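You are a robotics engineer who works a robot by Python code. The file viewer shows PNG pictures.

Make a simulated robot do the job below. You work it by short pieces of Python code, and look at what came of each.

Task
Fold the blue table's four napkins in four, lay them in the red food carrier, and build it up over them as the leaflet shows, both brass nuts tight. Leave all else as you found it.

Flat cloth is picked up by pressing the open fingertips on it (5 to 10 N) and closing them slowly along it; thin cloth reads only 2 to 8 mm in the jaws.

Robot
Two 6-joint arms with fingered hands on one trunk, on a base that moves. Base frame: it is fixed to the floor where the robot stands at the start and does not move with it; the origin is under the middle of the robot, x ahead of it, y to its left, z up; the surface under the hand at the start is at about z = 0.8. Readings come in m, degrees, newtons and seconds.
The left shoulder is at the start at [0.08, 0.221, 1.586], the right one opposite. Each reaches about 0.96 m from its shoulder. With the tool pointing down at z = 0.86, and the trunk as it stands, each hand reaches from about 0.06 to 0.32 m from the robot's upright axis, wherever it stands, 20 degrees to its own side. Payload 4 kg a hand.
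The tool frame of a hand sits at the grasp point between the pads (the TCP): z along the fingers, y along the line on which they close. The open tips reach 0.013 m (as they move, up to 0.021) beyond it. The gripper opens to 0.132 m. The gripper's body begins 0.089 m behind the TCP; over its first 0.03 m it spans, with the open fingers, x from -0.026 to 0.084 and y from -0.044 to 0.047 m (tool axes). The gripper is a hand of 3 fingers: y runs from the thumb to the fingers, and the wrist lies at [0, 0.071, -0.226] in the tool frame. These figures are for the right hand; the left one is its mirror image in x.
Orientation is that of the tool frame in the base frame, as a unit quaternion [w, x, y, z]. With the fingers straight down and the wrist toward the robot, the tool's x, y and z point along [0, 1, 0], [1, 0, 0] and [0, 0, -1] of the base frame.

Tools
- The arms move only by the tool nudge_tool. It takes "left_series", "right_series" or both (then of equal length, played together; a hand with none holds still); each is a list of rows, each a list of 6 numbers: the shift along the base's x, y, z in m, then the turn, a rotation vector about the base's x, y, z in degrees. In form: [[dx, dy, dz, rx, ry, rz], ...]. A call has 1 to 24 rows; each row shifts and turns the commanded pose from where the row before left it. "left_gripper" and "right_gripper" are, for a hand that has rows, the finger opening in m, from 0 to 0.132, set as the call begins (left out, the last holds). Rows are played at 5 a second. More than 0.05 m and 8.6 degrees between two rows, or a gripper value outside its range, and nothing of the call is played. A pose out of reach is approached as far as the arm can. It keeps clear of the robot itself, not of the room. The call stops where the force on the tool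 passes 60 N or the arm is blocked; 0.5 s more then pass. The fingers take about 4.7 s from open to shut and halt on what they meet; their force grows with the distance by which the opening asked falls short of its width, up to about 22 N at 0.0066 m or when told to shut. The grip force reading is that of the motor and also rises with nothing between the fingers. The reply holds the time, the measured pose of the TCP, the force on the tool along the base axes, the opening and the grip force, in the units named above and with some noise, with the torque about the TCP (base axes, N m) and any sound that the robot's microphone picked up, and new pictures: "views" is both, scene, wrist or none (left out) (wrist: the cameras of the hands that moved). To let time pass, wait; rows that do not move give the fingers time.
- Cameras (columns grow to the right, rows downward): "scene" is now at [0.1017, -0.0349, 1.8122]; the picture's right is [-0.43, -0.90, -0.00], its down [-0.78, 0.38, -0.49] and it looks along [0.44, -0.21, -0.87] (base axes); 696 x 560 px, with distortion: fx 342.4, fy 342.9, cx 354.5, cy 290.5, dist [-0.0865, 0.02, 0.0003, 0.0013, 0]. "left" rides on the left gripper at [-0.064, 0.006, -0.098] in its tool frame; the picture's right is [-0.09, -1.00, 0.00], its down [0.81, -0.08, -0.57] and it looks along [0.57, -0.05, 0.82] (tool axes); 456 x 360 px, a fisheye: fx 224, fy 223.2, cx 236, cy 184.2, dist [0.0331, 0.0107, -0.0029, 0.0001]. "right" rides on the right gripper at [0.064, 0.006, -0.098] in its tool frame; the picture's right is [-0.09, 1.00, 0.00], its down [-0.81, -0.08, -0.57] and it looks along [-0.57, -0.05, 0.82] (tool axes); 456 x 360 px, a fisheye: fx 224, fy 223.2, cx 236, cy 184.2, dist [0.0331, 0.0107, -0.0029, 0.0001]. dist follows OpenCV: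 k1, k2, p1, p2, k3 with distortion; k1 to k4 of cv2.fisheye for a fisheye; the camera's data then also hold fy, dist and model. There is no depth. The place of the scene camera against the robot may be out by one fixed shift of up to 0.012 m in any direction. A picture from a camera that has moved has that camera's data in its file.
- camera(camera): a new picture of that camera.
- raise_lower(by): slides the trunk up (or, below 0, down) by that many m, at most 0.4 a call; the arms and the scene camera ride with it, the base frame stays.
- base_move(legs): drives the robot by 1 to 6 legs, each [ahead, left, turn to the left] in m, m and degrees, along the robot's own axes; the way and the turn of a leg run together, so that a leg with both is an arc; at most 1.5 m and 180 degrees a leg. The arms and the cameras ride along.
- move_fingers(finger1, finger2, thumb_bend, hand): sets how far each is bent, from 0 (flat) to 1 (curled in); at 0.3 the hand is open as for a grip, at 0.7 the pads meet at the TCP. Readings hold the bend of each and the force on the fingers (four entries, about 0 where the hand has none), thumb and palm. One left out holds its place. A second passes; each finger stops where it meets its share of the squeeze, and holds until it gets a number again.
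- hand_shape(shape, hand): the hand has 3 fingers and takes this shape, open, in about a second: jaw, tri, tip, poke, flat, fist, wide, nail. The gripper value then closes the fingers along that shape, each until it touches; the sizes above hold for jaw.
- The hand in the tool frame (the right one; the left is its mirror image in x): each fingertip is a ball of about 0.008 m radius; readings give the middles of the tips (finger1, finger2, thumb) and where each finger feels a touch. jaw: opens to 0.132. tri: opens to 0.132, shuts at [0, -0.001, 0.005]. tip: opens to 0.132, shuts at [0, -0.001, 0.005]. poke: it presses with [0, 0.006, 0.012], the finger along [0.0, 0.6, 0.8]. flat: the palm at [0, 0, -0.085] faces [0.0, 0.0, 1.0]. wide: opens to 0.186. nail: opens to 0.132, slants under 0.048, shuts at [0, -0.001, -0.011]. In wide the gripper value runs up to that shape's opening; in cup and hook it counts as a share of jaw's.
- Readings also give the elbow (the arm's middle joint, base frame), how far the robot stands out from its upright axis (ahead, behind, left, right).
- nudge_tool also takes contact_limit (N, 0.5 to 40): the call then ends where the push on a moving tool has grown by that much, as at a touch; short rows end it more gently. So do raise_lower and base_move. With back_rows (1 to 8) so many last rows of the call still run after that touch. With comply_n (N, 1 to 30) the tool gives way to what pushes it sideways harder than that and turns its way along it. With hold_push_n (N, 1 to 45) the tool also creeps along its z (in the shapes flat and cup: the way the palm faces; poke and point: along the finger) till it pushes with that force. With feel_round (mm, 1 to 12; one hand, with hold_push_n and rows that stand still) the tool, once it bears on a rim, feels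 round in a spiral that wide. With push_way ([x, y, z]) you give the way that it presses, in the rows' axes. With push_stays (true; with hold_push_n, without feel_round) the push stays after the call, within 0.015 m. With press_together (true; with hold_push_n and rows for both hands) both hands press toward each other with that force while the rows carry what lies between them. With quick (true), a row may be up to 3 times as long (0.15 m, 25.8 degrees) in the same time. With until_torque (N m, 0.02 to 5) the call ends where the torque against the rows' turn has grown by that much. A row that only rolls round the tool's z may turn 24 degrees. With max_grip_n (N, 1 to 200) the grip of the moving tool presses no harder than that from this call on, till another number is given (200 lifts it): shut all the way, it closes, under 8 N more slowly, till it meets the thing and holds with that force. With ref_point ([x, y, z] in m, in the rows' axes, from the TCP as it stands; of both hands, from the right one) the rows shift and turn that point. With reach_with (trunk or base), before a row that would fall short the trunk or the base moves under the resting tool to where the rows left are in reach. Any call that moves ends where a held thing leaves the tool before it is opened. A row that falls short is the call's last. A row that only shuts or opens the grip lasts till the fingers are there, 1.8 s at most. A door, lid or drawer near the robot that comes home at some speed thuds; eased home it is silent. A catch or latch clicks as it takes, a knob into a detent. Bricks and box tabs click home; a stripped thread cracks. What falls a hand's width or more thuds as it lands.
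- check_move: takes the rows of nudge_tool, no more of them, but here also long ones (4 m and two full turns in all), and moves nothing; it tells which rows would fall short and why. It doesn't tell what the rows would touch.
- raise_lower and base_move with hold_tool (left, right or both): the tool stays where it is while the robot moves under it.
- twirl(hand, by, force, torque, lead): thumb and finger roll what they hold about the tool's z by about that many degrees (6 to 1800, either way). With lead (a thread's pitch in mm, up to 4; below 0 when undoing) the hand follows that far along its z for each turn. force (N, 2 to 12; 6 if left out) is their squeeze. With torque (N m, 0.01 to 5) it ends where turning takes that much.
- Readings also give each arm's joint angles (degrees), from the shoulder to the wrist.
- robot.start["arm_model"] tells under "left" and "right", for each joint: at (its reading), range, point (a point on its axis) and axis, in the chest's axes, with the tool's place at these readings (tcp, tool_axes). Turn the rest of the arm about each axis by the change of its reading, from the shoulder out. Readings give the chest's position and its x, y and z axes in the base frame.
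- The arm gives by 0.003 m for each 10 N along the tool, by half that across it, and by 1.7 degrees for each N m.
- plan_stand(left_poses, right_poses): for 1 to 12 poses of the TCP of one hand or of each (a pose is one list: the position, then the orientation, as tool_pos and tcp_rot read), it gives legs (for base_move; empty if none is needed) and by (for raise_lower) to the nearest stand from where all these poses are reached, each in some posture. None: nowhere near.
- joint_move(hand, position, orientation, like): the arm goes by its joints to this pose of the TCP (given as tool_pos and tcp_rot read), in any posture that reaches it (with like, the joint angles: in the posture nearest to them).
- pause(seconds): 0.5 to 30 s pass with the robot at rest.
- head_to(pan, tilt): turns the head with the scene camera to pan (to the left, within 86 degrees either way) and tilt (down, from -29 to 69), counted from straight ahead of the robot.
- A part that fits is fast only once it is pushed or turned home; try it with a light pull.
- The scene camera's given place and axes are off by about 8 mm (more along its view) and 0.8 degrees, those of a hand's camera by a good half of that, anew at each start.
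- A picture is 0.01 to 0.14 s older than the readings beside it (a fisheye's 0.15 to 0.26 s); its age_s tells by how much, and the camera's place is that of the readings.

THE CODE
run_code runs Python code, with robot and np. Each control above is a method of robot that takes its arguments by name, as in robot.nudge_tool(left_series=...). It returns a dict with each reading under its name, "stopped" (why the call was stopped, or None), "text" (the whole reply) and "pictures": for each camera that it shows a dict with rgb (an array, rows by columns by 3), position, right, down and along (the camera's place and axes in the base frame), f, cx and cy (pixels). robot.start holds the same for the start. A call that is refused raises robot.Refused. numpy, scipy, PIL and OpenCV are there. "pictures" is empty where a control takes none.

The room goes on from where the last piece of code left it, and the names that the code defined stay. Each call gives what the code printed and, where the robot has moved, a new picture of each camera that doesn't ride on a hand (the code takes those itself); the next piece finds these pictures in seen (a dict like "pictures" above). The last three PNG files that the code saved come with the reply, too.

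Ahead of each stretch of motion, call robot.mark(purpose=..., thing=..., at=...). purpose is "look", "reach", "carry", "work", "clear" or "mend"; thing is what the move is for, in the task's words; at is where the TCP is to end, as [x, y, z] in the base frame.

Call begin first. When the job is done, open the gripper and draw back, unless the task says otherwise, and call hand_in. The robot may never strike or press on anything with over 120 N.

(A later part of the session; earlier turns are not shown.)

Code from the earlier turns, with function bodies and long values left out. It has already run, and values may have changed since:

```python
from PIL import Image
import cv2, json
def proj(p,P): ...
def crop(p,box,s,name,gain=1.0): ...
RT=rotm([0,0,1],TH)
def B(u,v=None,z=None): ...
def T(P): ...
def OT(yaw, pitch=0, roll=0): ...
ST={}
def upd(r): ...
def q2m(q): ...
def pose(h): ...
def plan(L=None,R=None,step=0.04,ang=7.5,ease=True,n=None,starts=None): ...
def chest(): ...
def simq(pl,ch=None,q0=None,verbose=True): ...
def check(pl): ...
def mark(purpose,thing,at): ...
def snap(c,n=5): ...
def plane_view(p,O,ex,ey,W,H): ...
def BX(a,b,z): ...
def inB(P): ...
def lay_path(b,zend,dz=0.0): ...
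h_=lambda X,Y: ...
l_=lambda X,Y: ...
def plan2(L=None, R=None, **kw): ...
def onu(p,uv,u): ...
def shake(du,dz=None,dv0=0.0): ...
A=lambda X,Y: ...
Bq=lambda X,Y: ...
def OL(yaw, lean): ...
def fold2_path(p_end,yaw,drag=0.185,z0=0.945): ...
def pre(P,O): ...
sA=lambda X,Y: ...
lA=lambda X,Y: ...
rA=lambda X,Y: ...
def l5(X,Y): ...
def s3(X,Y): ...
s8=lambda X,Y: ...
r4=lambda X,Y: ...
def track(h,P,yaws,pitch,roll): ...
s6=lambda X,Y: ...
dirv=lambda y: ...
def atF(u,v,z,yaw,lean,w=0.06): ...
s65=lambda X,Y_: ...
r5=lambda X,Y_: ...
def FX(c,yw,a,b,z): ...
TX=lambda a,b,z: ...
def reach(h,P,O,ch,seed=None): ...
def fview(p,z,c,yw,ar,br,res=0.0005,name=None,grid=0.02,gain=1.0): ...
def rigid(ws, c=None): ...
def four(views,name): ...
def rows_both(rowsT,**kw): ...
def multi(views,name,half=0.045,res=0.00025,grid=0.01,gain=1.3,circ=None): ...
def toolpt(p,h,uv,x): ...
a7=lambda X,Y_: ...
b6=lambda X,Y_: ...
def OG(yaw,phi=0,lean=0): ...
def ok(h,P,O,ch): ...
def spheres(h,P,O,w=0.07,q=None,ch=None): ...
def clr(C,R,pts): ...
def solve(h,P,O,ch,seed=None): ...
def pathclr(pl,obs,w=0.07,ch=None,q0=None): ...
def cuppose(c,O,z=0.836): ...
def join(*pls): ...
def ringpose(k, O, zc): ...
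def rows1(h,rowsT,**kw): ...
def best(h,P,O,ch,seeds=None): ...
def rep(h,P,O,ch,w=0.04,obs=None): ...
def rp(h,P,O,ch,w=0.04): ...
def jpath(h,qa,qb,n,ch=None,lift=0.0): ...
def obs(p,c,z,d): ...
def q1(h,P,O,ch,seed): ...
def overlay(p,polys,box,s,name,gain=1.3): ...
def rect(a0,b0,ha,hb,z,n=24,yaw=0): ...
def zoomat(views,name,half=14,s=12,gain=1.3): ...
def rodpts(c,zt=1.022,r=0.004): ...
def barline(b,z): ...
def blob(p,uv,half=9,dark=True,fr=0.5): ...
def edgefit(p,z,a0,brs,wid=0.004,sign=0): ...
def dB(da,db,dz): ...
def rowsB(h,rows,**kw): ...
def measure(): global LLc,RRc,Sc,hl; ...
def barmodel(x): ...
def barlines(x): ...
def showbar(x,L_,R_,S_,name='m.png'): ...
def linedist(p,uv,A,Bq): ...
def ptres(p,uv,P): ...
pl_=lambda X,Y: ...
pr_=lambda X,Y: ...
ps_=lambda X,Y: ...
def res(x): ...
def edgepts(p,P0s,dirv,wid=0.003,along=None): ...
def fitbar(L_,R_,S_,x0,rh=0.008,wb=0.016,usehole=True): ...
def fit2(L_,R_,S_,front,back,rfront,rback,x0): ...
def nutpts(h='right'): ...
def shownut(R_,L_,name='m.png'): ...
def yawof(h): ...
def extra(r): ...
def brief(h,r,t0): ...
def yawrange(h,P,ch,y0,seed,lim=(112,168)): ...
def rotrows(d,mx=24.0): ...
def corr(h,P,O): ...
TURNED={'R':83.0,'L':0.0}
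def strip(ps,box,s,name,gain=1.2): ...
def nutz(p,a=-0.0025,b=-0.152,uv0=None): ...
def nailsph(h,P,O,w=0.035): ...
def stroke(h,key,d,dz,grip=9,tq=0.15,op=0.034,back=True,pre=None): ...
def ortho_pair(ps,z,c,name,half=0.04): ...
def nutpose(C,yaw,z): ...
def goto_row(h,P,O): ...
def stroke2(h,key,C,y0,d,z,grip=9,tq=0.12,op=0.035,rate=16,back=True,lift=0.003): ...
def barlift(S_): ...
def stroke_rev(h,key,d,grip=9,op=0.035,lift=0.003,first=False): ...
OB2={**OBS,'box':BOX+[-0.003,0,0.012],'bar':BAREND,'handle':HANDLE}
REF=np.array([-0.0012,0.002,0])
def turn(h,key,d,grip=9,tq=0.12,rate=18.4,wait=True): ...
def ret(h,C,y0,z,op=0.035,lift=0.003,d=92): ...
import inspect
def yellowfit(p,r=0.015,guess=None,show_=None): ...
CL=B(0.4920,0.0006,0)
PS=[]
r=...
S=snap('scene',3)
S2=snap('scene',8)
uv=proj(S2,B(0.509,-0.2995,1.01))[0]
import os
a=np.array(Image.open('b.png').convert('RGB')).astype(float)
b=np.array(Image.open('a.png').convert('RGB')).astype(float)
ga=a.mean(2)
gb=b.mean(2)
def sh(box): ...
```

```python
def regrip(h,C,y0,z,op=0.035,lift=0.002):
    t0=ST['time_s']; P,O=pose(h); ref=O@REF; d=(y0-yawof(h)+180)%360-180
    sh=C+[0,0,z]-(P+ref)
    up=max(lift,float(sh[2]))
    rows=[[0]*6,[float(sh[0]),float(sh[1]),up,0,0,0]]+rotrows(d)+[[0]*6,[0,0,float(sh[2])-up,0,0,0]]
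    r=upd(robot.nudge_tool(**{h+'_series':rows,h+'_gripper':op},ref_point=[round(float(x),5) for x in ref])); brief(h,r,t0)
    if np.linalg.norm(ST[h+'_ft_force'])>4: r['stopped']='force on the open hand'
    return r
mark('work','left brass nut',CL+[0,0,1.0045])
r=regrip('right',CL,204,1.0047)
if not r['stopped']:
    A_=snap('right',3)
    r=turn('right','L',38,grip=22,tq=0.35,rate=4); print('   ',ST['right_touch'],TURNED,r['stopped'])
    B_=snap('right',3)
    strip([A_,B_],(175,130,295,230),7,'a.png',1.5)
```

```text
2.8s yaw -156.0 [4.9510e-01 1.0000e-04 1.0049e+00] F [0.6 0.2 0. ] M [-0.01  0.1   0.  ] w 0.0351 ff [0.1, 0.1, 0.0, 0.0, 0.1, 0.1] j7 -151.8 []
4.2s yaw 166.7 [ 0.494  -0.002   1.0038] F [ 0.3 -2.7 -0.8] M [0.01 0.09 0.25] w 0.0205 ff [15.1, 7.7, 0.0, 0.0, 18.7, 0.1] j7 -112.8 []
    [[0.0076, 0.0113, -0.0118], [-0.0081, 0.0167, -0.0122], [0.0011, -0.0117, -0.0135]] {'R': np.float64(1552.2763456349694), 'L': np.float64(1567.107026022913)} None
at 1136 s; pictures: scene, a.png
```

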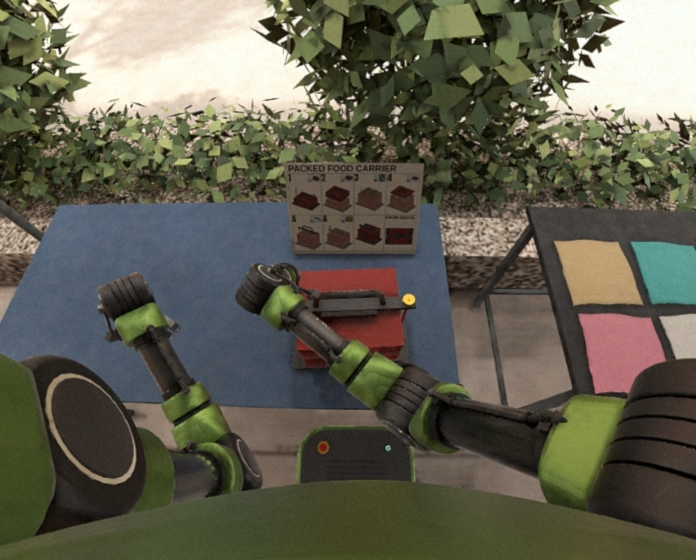

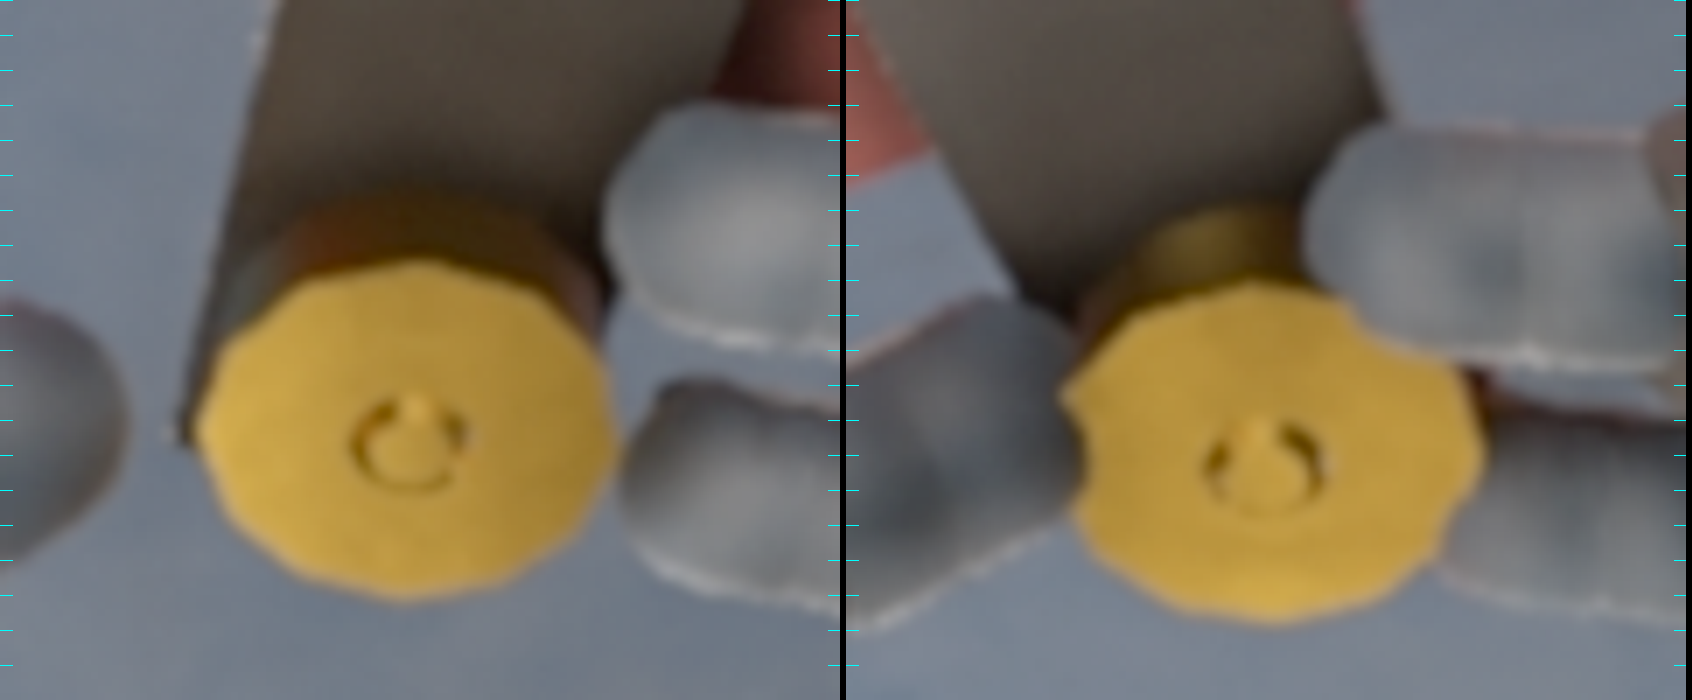

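```python
def nutang(p,C,z=1.0195,name=None):
    # rectified radial profile of the nut's top; fit of a 12-gon
    a=p['rgb'].astype(np.float32); f=(a[...,0]+a[...,1])/2-a[...,2]
    c=np.array([C[0],C[1],z]); th=np.radians(np.arange(0,360,2.0)); rr=np.arange(0.008,0.020,0.00005)
    for it in range(4):
        R_=[]
        for t in th:
            P=c+np.outer(rr,RT@np.array([np.cos(t),np.sin(t),0])); uv=proj(p,P).astype(np.float32)
            pr=cv2.remap(f,uv[None,:,0],uv[None,:,1],cv2.INTER_CUBIC)[0]; g=-np.convolve(np.gradient(pr),np.ones(9)/9,'same'); g[:6]=0; g[-6:]=0
            R_.append(rr[np.argmax(g)])
        R_=np.array(R_)
        A=np.c_[np.ones_like(th),np.cos(th),np.sin(th),np.cos(2*th),np.sin(2*th),np.cos(12*th),np.sin(12*th)]; w=np.ones_like(th)
        for k in range(12):
            x=np.linalg.lstsq(A*w[:,None],R_*w,rcond=None)[0]; e=R_-A@x; w=1/(1+(e/0.00025)**2)
        c=c+RT@np.array([x[1],x[2],0])
    return round(np.degrees(np.arctan2(x[6],x[5]))/12%30,1),'amp',round(np.hypot(x[5],x[6])*1000,3),'r',round(x[0],4),T(c).round(4)
for p in PS+[A_,B_]:
    y=T(q2m(p['st']['right_tcp_rot'])[:,1]); print(round(np.degrees(np.arctan2(y[1],y[0]))%360,1),nutang(p,CL))
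```

```text
117.9 (np.float64(15.0), 'amp', np.float64(0.254), 'r', np.float64(0.0153), array([4.9110e-01, 5.0000e-04, 1.0195e+00]))
117.7 (np.float64(16.6), 'amp', np.float64(0.138), 'r', np.float64(0.0151), array([4.9110e-01, 5.0000e-04, 1.0195e+00]))
118.1 (np.float64(12.4), 'amp', np.float64(0.129), 'r', np.float64(0.015), array([4.9080e-01, 3.0000e-04, 1.0195e+00]))
204.0 (np.float64(15.8), 'amp', np.float64(0.193), 'r', np.float64(0.0145), array([ 4.9240e-01, -9.0000e-04,  1.0195e+00]))
166.7 (np.float64(13.8), 'amp', np.float64(0.233), 'r', np.float64(0.0148), array([ 4.9130e-01, -1.0000e-04,  1.0195e+00]))
at 1136 s; pictures: none, as the robot has not moved
```

```python
t0=ST['time_s']
r=upd(robot.nudge_tool(right_series=[[0,0,0,0,0,-3.0]]*3+[[0]*6]*2,until_torque=0.2,ref_point=[round(float(x),5) for x in pose('right')[1]@REF])); brief('right',r,t0)
print(ST['right_touch'],r['stopped'])
C_=snap('right',5); print(nutang(C_,CL))
strip([B_,C_],(175,130,295,230),7,'a.png',1.5)
```

```text
1.1s yaw 157.8 [ 0.4934 -0.0023  1.0036] F [-0.7 -2.8 -0.6] M [-0.01 -0.01  0.29] w 0.0208 ff [16.4, 7.8, 0.0, 0.0, 19.2, 0.0] j7 -104.9 []
[[0.0081, 0.0124, -0.0122], [-0.0079, 0.0167, -0.0125], [0.0005, -0.011, -0.0134]] None
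(np.float64(6.4), 'amp', np.float64(0.198), 'r', np.float64(0.0148), array([ 4.9100e-01, -2.0000e-04,  1.0195e+00]))
at 1137 s; pictures: scene, a.png
```

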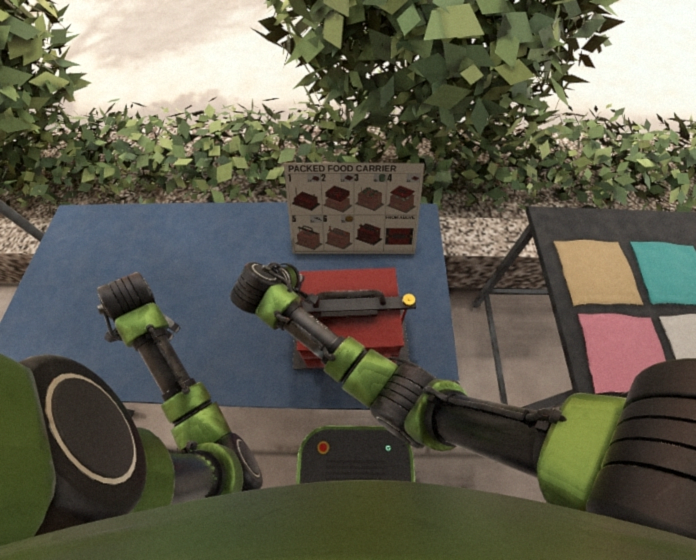

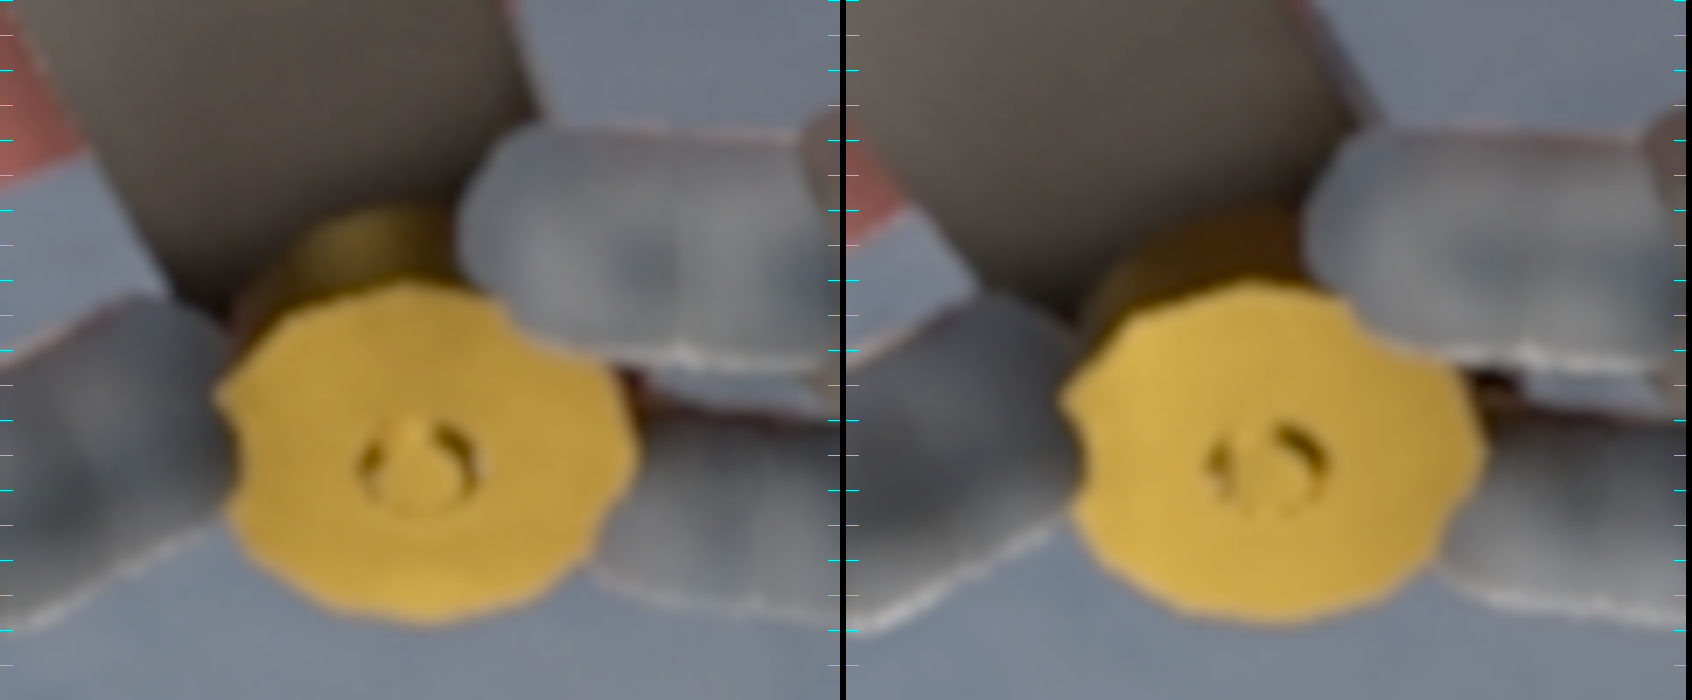

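```python
CL=B(0.4918,-0.0002,0)
r=regrip('right',CL,204,1.0045)
if not r['stopped']:
    A_=snap('right',4); print(nutang(A_,CL))
    r=turn('right','L',24,grip=22,tq=0.45,rate=4); print('   ',ST['right_touch'],TURNED,r['stopped'])
    B_=snap('right',4); print(nutang(B_,CL))
    strip([A_,B_],(175,130,295,230),7,'a.png',1.5)
```

```text
2.4s yaw -156.8 [4.9490e-01 8.0000e-04 1.0061e+00] F [-0.5  0.6 -0.5] M [-0.1  -0.11 -0.02] w 0.0351 ff [0.0, 0.0, 0.0, 0.0, 0.0, 0.0] j7 -150.7 []
(np.float64(7.5), 'amp', np.float64(0.129), 'r', np.float64(0.0147), array([ 4.9190e-01, -2.0000e-04,  1.0195e+00]))
3.2s yaw 179.5 [ 0.4943 -0.0043  1.0044] F [ 0.4 -6.4 -1. ] M [0.09 0.09 0.27] w 0.0184 ff [8.7, 13.2, 0.0, 0.0, 16.1, 0.1] j7 -125.1 []
    [[0.0051, 0.0112, -0.0104], [-0.0099, 0.0159, -0.0113], [-0.0027, -0.0103, -0.0133]] {'R': np.float64(1552.2763456349694), 'L': np.float64(1590.8028577308448)} None
(np.float64(5.0), 'amp', np.float64(0.116), 'r', np.float64(0.0147), array([4.9130e-01, 1.0000e-04, 1.0195e+00]))
at 1142 s; pictures: scene, a.png
```

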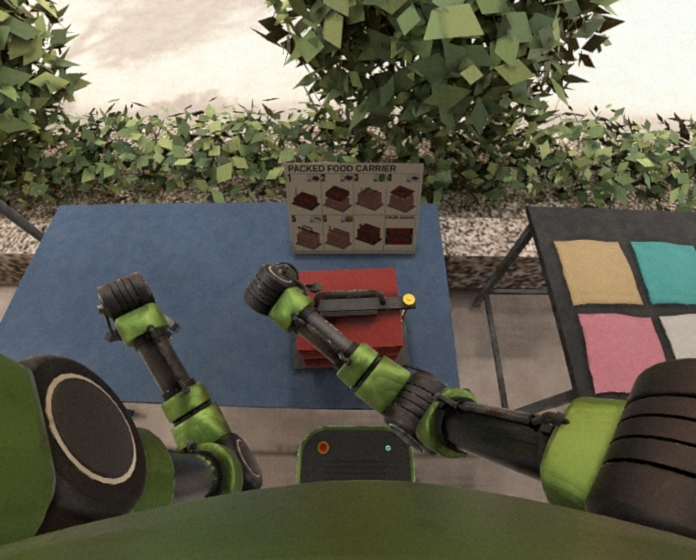

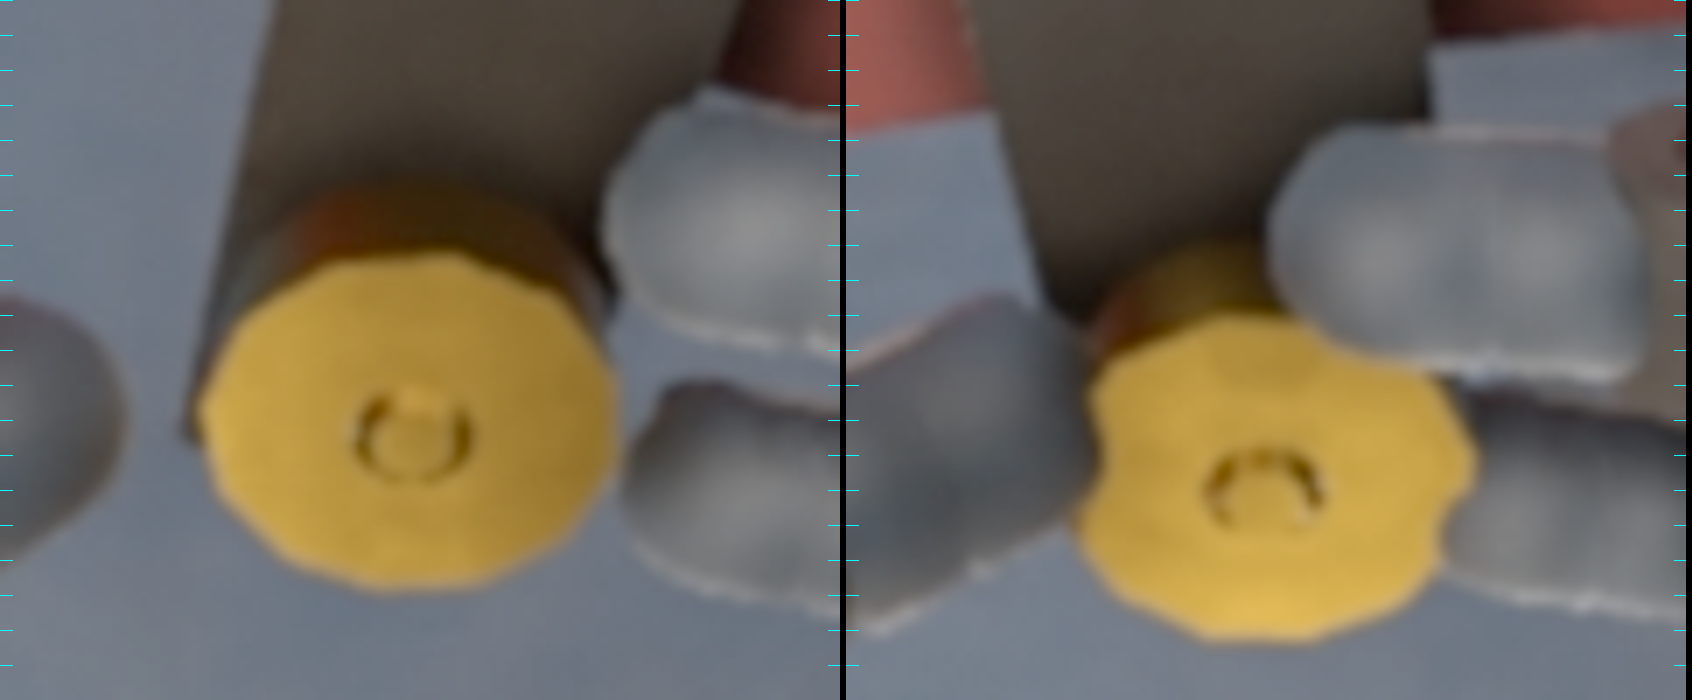

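```python
def regrip2(h,C,y0,z,op=0.035,lift=0.0015):
    t0=ST['time_s']; P,O=pose(h); ref=O@REF; d=(y0-yawof(h)+180)%360-180
    rows=[[0]*6,[0,0,lift,0,0,0]]+rotrows(d)
    r=upd(robot.nudge_tool(**{h+'_series':rows,h+'_gripper':op},ref_point=[round(float(x),5) for x in ref])); brief(h,r,t0)
    P,O=pose(h); sh=C+[0,0,z]-(P+O@REF); t0=ST['time_s']
    r=upd(robot.nudge_tool(**{h+'_series':[[float(sh[0]),float(sh[1]),float(sh[2])/2,0,0,0],[0,0,float(sh[2])/2,0,0,0]]})); brief(h,r,t0)
    if np.linalg.norm(ST[h+'_ft_force'])>4: r['stopped']='force on the open hand'
    return r
CL=B(0.4922,0.0002,0)
mark('work','left brass nut',CL+[0,0,1.003])
r=regrip2('right',CL,196,1.0028)
if not r['stopped']:
    A_=snap('right',4); print(nutang(A_,CL))
    r=turn('right','L',20,grip=200,tq=0.45,rate=4); print('   ',ST['right_touch'],TURNED,r['stopped'],ST['right_grip_force'])
    B_=snap('right',4); print(nutang(B_,CL))
    strip([A_,B_],(175,130,295,230),7,'a.png',1.5)
```

```text
2.8s yaw -164.4 [ 4.945e-01 -3.000e-04  1.007e+00] F [ 0.   0.4 -0.4] M [-0.06  0.02 -0.01] w 0.0351 ff [0.0, 0.0, 0.1, 0.0, 0.1, 0.0] j7 -141.9 []
0.8s yaw -164.4 [ 4.945e-01 -4.000e-04  1.003e+00] F [-0.1  0.7 -1.1] M [-0.11 -0.05  0.  ] w 0.0351 ff [0.4, 0.0, 0.1, 0.1, 0.0, 0.1] j7 -141.6 []
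(np.float64(8.0), 'amp', np.float64(0.137), 'r', np.float64(0.0146), array([ 0.4917, -0.0012,  1.0195]))
2.9s yaw 177.2 [ 0.4937 -0.0038  1.002 ] F [ 0.6 -3.5  1.2] M [ 0.03 -0.03  0.36] w 0.02 ff [9.7, 14.3, 0.0, 0.0, 18.6, 0.0] j7 -122.6 ['stopped in row 6 (right hand): the torque grew by the amount asked; the commanded pose is now the measured one']
    [[0.0069, 0.0111, -0.0106], [-0.011, 0.0161, -0.0098], [0.0018, -0.013, -0.0082]] {'R': np.float64(1552.2763456349694), 'L': np.float64(1609.2397790992977)} stopped in row 6 (right hand): the torque grew by the amount asked; the commanded pose is now the measured one 21.8
(np.float64(7.5), 'amp', np.float64(0.233), 'r', np.float64(0.0148), array([ 4.9120e-01, -1.0000e-04,  1.0195e+00]))
at 1149 s; pictures: scene, a.png
```

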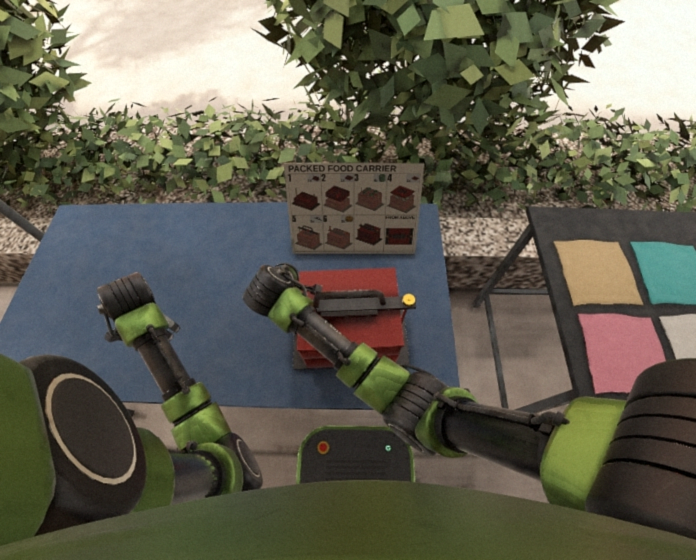

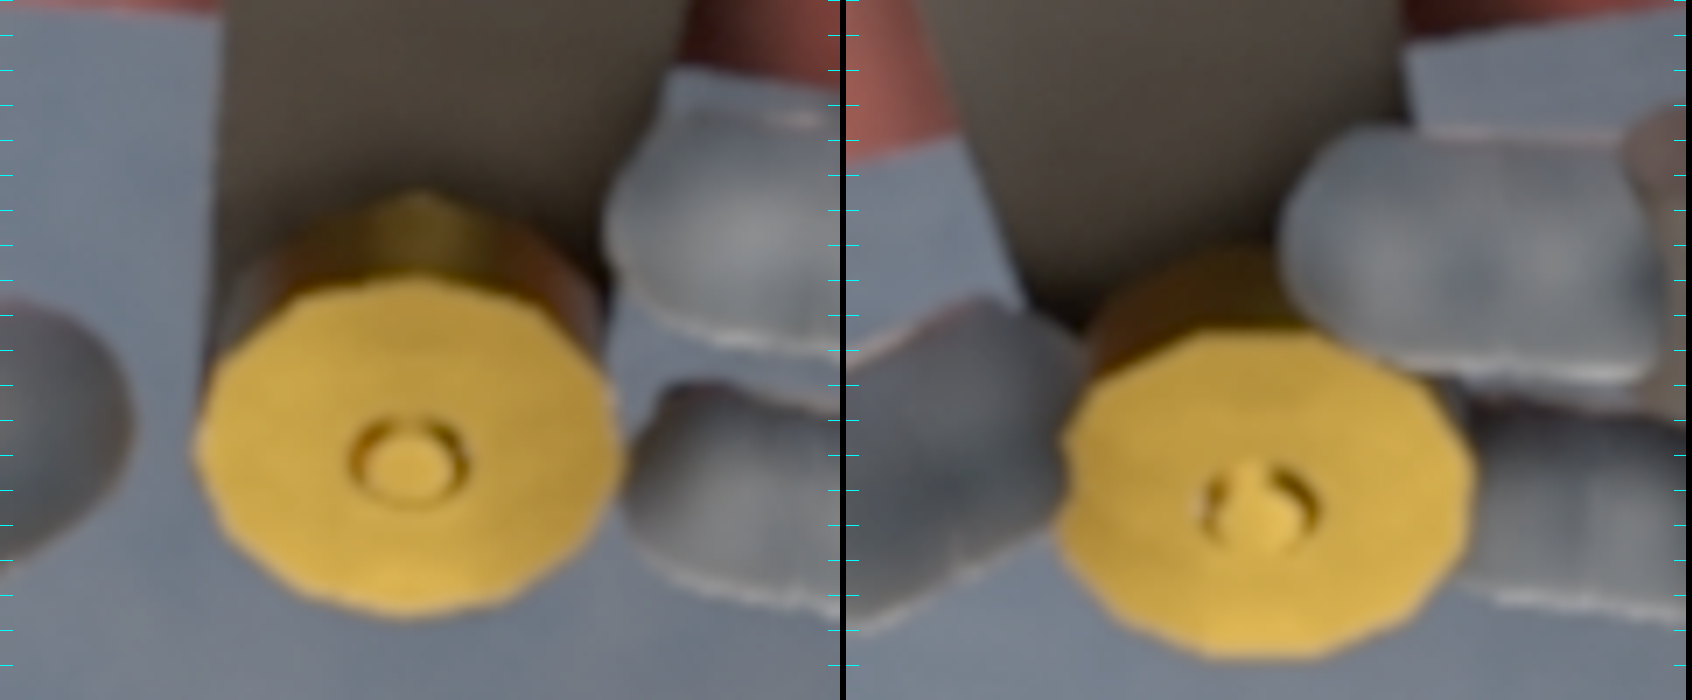

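```python
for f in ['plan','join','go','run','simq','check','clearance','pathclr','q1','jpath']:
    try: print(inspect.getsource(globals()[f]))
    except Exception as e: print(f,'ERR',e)
print(OB2); print(ST['right_joint angles']); print([k for k in ST if not k.startswith(('left','right'))])
```

```text
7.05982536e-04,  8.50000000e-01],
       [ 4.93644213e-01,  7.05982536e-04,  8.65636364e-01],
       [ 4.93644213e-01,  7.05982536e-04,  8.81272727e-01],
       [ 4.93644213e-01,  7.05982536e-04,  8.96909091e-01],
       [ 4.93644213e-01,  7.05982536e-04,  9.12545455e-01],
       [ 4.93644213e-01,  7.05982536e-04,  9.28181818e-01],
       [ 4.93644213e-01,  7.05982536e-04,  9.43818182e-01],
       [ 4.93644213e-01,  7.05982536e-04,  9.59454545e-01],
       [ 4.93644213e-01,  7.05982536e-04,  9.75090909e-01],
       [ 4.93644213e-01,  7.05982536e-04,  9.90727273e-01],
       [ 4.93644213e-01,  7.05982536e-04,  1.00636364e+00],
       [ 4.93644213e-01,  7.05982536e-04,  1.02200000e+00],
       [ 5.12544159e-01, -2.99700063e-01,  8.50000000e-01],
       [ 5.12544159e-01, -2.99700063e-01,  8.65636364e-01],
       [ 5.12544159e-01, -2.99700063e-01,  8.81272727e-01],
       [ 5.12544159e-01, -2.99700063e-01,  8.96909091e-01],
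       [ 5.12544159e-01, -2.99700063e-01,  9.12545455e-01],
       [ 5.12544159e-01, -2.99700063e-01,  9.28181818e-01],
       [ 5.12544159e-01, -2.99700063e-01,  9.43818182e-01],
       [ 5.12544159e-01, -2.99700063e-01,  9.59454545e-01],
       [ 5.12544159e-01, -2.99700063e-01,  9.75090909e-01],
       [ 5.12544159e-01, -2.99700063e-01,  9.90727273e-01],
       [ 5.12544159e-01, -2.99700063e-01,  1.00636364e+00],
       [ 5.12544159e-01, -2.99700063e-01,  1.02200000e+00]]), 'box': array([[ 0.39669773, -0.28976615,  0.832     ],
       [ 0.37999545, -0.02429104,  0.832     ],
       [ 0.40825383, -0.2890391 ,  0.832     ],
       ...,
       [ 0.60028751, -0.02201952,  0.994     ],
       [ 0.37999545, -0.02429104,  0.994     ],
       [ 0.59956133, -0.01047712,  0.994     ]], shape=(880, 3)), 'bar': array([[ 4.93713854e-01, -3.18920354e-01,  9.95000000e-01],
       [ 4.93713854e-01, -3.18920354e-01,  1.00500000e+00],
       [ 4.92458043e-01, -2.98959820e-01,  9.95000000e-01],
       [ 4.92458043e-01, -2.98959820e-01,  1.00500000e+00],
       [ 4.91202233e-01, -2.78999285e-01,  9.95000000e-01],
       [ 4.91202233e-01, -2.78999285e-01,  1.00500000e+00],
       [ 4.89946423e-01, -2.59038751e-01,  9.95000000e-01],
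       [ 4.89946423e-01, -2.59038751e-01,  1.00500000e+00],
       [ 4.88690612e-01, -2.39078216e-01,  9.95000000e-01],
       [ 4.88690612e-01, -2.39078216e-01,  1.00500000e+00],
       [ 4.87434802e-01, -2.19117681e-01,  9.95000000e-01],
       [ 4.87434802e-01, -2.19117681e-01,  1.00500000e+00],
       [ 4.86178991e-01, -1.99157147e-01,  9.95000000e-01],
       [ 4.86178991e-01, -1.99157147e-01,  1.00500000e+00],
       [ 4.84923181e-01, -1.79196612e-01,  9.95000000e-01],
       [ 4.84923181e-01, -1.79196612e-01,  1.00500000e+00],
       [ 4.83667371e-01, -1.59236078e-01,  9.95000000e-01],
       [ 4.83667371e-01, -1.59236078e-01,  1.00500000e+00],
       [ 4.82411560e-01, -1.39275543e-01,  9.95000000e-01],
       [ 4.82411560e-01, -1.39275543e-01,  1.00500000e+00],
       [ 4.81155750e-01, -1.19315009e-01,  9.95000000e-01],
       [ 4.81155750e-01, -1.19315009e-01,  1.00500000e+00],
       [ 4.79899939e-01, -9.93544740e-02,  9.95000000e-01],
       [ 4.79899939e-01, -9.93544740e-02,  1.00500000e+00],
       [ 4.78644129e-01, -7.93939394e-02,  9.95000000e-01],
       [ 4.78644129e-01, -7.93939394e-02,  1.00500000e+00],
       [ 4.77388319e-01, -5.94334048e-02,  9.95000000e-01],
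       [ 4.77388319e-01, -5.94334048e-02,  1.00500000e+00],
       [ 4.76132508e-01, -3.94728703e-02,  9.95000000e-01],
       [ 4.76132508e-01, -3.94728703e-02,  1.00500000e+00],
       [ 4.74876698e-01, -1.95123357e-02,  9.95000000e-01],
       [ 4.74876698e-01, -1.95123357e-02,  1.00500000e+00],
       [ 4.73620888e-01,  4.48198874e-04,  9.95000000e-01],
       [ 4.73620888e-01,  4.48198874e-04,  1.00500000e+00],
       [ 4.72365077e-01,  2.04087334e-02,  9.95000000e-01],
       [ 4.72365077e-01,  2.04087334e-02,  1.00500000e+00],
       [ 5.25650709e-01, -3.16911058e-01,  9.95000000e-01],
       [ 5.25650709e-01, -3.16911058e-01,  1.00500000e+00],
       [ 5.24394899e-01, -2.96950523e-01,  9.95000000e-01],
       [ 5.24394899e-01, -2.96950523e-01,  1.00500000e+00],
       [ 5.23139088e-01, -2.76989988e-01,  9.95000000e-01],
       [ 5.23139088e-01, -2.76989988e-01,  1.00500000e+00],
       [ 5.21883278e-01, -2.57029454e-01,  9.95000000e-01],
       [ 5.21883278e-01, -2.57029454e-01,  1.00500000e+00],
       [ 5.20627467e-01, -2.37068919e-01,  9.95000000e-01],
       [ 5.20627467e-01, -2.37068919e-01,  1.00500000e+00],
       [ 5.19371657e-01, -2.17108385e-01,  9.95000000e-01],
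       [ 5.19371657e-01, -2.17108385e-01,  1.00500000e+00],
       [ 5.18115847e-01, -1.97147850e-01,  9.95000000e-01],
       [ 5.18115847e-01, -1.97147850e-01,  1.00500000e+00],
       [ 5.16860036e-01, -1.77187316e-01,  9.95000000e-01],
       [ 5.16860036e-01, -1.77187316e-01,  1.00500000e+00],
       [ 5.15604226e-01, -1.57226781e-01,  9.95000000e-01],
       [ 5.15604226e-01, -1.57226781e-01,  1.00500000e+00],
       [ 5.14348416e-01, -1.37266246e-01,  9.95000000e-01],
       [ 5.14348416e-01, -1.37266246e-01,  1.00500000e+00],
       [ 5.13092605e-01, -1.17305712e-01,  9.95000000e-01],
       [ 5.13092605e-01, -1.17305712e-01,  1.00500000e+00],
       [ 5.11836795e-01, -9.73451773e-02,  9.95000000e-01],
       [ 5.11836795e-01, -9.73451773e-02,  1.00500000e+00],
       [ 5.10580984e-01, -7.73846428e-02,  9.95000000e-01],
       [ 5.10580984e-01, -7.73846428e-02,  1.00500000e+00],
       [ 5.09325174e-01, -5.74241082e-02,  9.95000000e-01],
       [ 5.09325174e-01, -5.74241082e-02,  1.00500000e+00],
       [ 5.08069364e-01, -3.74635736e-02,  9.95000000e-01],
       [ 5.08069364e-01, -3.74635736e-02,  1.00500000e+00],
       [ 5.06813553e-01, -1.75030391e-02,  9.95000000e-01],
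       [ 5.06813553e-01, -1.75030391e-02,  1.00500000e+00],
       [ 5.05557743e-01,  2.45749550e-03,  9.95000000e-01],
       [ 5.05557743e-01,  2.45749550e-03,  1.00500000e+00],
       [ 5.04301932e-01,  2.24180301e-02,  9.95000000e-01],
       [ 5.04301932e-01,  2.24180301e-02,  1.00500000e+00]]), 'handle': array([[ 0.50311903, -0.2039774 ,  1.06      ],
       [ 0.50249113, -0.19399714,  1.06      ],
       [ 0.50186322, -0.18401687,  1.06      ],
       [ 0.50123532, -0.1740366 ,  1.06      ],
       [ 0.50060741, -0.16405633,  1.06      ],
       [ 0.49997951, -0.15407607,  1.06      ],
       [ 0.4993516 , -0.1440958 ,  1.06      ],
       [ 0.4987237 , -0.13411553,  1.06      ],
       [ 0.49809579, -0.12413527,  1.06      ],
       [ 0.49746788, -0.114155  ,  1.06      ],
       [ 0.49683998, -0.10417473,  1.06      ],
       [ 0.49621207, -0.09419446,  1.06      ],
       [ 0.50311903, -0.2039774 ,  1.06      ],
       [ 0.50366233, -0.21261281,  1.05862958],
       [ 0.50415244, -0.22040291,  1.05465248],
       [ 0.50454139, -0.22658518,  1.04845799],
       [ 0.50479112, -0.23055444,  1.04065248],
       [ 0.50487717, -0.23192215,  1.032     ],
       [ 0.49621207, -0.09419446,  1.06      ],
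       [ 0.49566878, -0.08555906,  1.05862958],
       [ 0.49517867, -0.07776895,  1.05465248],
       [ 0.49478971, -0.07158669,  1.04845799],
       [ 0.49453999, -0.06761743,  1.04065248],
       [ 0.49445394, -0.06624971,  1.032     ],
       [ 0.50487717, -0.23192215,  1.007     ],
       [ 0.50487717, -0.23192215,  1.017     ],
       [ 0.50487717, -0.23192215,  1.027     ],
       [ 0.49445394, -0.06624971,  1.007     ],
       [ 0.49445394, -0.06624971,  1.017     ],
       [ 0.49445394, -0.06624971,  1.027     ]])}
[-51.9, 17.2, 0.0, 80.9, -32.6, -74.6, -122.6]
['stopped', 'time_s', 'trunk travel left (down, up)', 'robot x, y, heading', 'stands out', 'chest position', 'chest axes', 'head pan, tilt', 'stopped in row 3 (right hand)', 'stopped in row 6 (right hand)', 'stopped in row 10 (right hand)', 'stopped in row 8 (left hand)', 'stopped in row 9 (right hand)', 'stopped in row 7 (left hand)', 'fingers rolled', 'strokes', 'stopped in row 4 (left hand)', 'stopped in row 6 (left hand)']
at 1149 s; pictures: none, as the robot has not moved
```

```python
S=snap('scene',8)
CR=B(0.5090,-0.2995,0)
zoomat([(S,[CR+[0,0,1.020]])],'a.png',20,20)
P,O=pose('right')
for y1 in (178,182):
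    Oe=OT(y1); Pe=CR-Oe@REF
    w=[(P+[0,0,0.03],O),(P+B(0,-0.01,0.085),O),(B(0.505,-0.15,1.10),OT(178)),(Pe+B(0,0.01,1.09),Oe),(Pe+[0,0,1.04],Oe)]
    pl=plan(R=w); simq(pl); pathclr(pl,OB2,0.036); check(pl)
print(yawrange('right',CR+[0,0,1.004],chest(),170,simq(pl,verbose=False)['right']))
```

```text
right n 12 maxerr 0.0000 at 2 min [ -52   -6   81  -33  -87 -162] max [ -16   18  121  -12  -71 -123] end [ -16   -6  116  -12  -71 -162]
{'right': {'leaf': 0.316, 'rod': 0.019, 'box': -0.001, 'bar': 0.001, 'handle': 0.029}}
every row is in reach
right fingertips at the last pose, as now bent (base frame): [[0.418, -0.41, 1.052], [0.418, -0.385, 1.051], [0.451, -0.406, 1.054]]
right n 12 maxerr 0.0000 at 2 min [ -52   -6   81  -33  -87 -167] max [ -15   18  121   -9  -70 -123] end [ -15   -6  116   -9  -70 -167]
{'right': {'leaf': 0.316, 'rod': 0.019, 'box': -0.001, 'bar': 0.001, 'handle': 0.029}}
every row is in reach
right fingertips at the last pose, as now bent (base frame): [[0.419, -0.411, 1.052], [0.417, -0.386, 1.051], [0.452, -0.405, 1.054]]
([95, 182], 'elbow', 96, 110, 'j5', 110)
at 1149 s; pictures: scene, a.png
```

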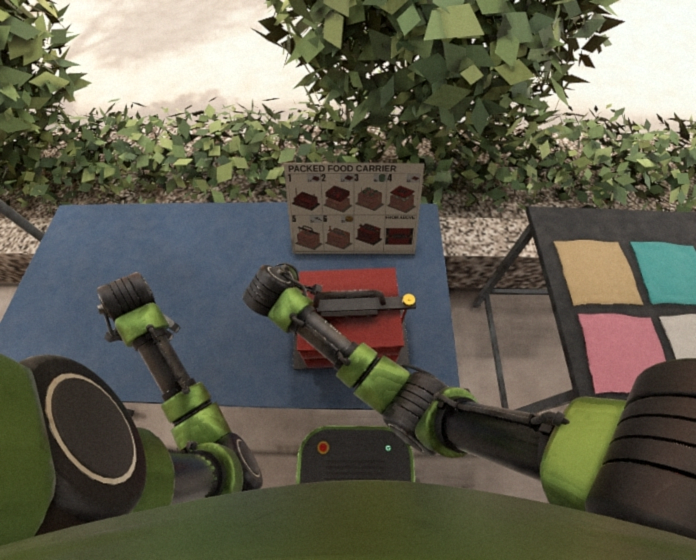

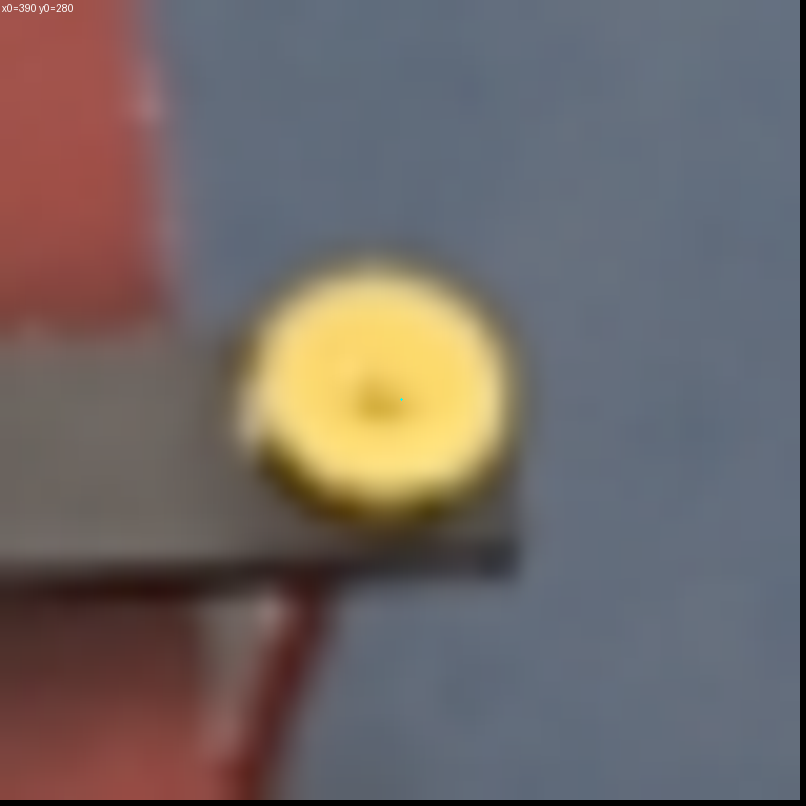

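```python
P,O=pose('right'); Oe=OT(180); CR=B(0.5098,-0.2985,0); Pe=CR-Oe@REF
w=[(P+[0,0,0.03],O),(P+B(0,-0.008,0.075),O),(B(0.498,-0.05,1.097),O),(B(0.505,-0.15,1.10),OT(178)),(B(0.51,-0.255,1.097),Oe),(Pe+B(0,0.006,1.075),Oe),(Pe+[0,0,1.034],Oe)]
pl=plan(R=w); simq(pl); pathclr(pl,OB2,0.036); check(pl)
mark('reach','right brass nut',Pe+[0,0,1.034]); t0=ST['time_s']
r=upd(robot.nudge_tool(right_series=[[0]*6]+pl['right']['rows']+[[0]*6]*2,right_gripper=0.036)); brief('right',r,t0)
RR=snap('right',5); print(nutang(RR,CR))
S=snap('scene',6)
crop(RR,(150,80,320,230),6,'a.png',1.3); crop(S,(348-110,305-80,348+110,305+80),5,'b.png',1.2)
```

```text
right n 12 maxerr 0.0000 at 2 min [ -52   -6   81  -33  -87 -164] max [ -16   18  120  -11  -70 -123] end [ -16   -6  115  -11  -70 -164]
{'right': {'leaf': 0.316, 'rod': 0.018, 'box': -0.001, 'bar': 0.001, 'handle': 0.031}}
every row is in reach
right fingertips at the last pose, as now bent (base frame): [[0.42, -0.41, 1.046], [0.418, -0.385, 1.045], [0.453, -0.405, 1.048]]
5.6s yaw 179.3 [ 0.5118 -0.2985  1.0344] F [ 0.   0.4 -0.4] M [-0.07 -0.01 -0.01] w 0.0356 ff [0.0, 0.1, 0.0, 0.0, 0.1, 0.0] j7 -162.7 []
(np.float64(29.1), 'amp', np.float64(0.15), 'r', np.float64(0.0149), array([ 0.5094, -0.2978,  1.0195]))
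at 1155 s; pictures: scene, a.png, b.png
```

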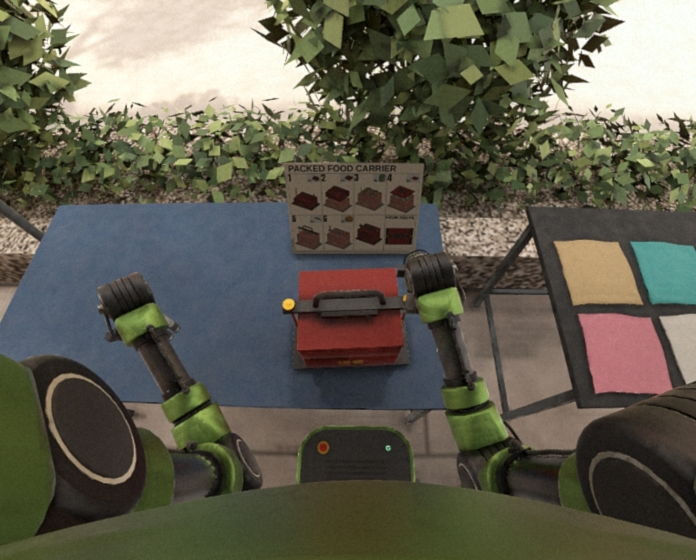

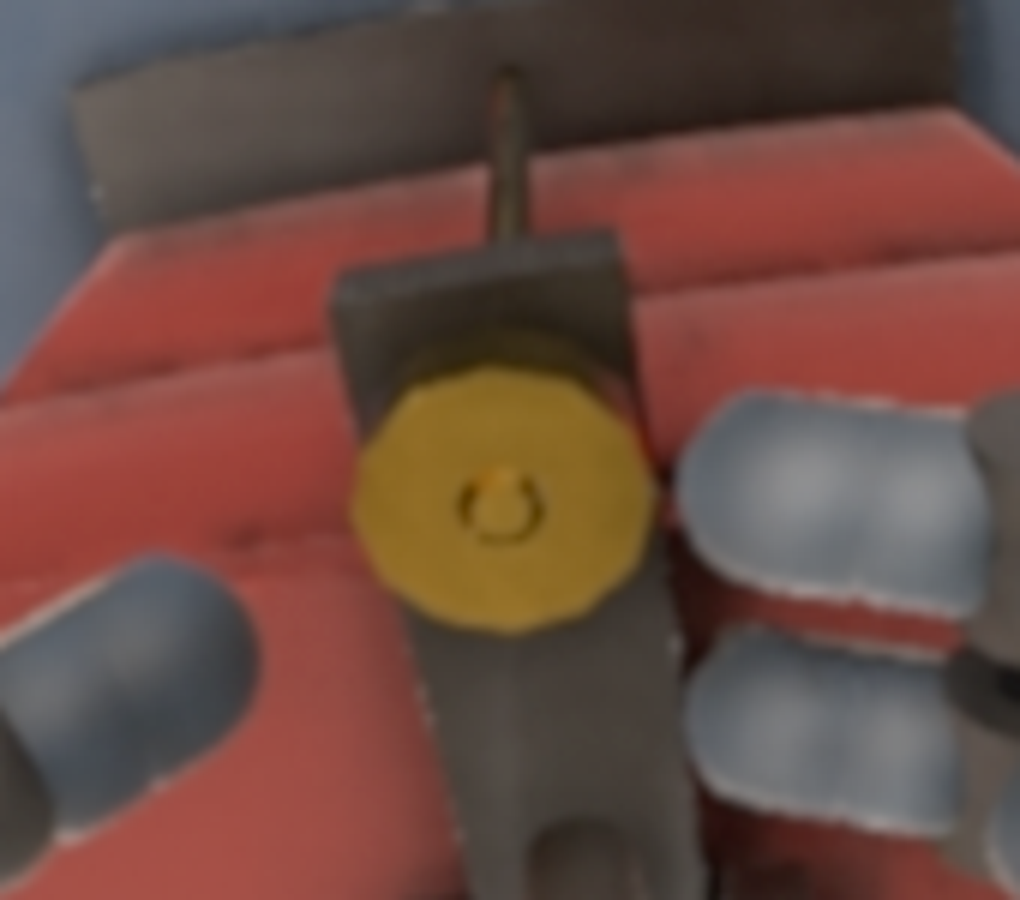

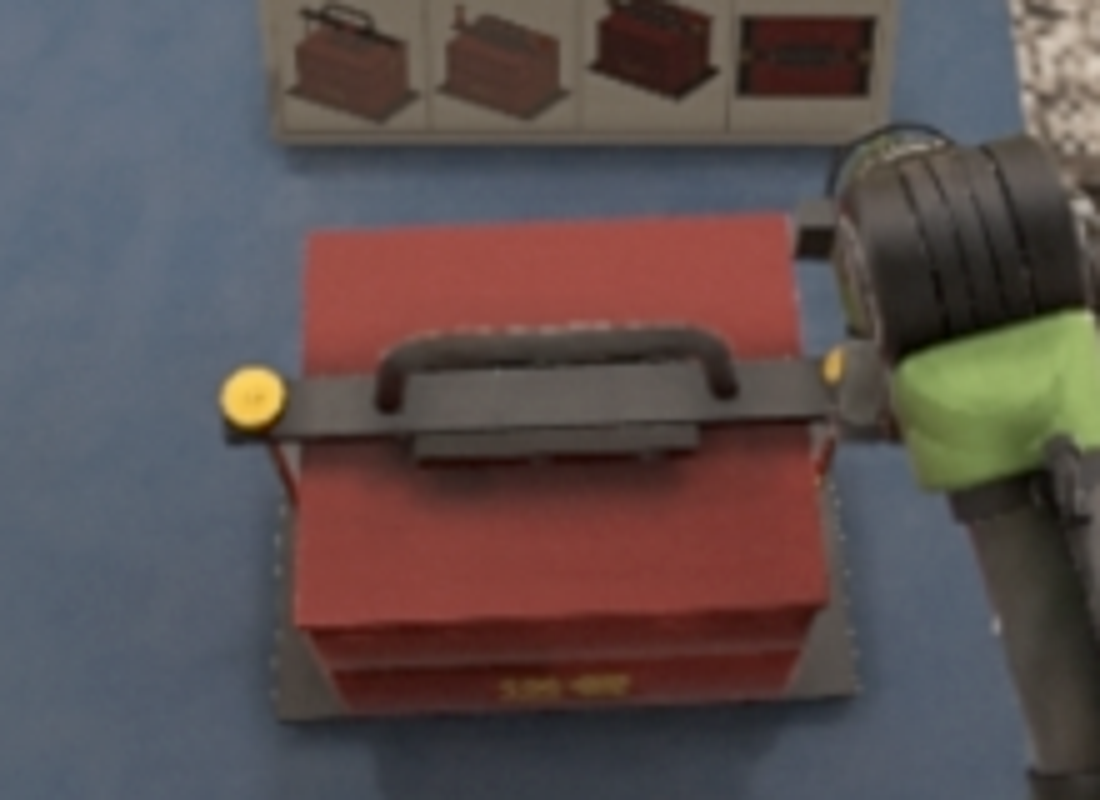

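```python
CR=B(0.5099,-0.2979,0); Oe=OT(181); Pe=CR+[0,0,1.0048]-Oe@REF
mark('reach','right brass nut',Pe); t0=ST['time_s']
g=np.array(goto_row('right',Pe,Oe))
rows=[list(np.r_[g[:2],g[2]*0.45,g[3:]]),[0,0,g[2]*0.35,0,0,0],[0,0,g[2]*0.2,0,0,0]]
r=upd(robot.nudge_tool(right_series=[[float(v) for v in x] for x in rows])); brief('right',r,t0)
if not r['stopped'] and np.linalg.norm(ST['right_ft_force'])<4:
    A_=snap('right',4); print(nutang(A_,CR))
    mark('work','right brass nut',Pe)
    r=turn('right','R',54,grip=200,tq=0.42,rate=6); print('   ',ST['right_touch'],TURNED,r['stopped'],ST['right_grip_force'])
    B_=snap('right',4); print(nutang(B_,CR))
    strip([A_,B_],(175,130,295,230),7,'a.png',1.5)
```

```text
1.0s yaw -179.0 [ 0.5117 -0.2989  1.005 ] F [ 0.3  0.3 -0.3] M [-0.04  0.03  0.01] w 0.0356 ff [0.0, 0.0, 0.1, 0.0, 0.0, 0.1] j7 -163.8 []
(np.float64(28.8), 'amp', np.float64(0.127), 'r', np.float64(0.0146), array([ 0.5085, -0.3005,  1.0195]))
3.3s yaw 127.3 [ 0.5093 -0.3011  1.0039] F [-3.8 -0.5 -0.4] M [-0.05 -0.07  0.1 ] w 0.0213 ff [9.3, 9.9, 0.0, 0.0, 15.9, 0.0] j7 -109.1 []
    [[0.0088, 0.0129, -0.0112], [-0.0107, 0.0144, -0.0117], [-0.0017, -0.012, -0.0136]] {'R': np.float64(1606.0339805183253), 'L': np.float64(1609.2397790992977)} None 21.8
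(np.float64(8.7), 'amp', np.float64(0.211), 'r', np.float64(0.0151), array([ 0.5085, -0.2991,  1.0195]))
at 1159 s; pictures: scene, a.png
```

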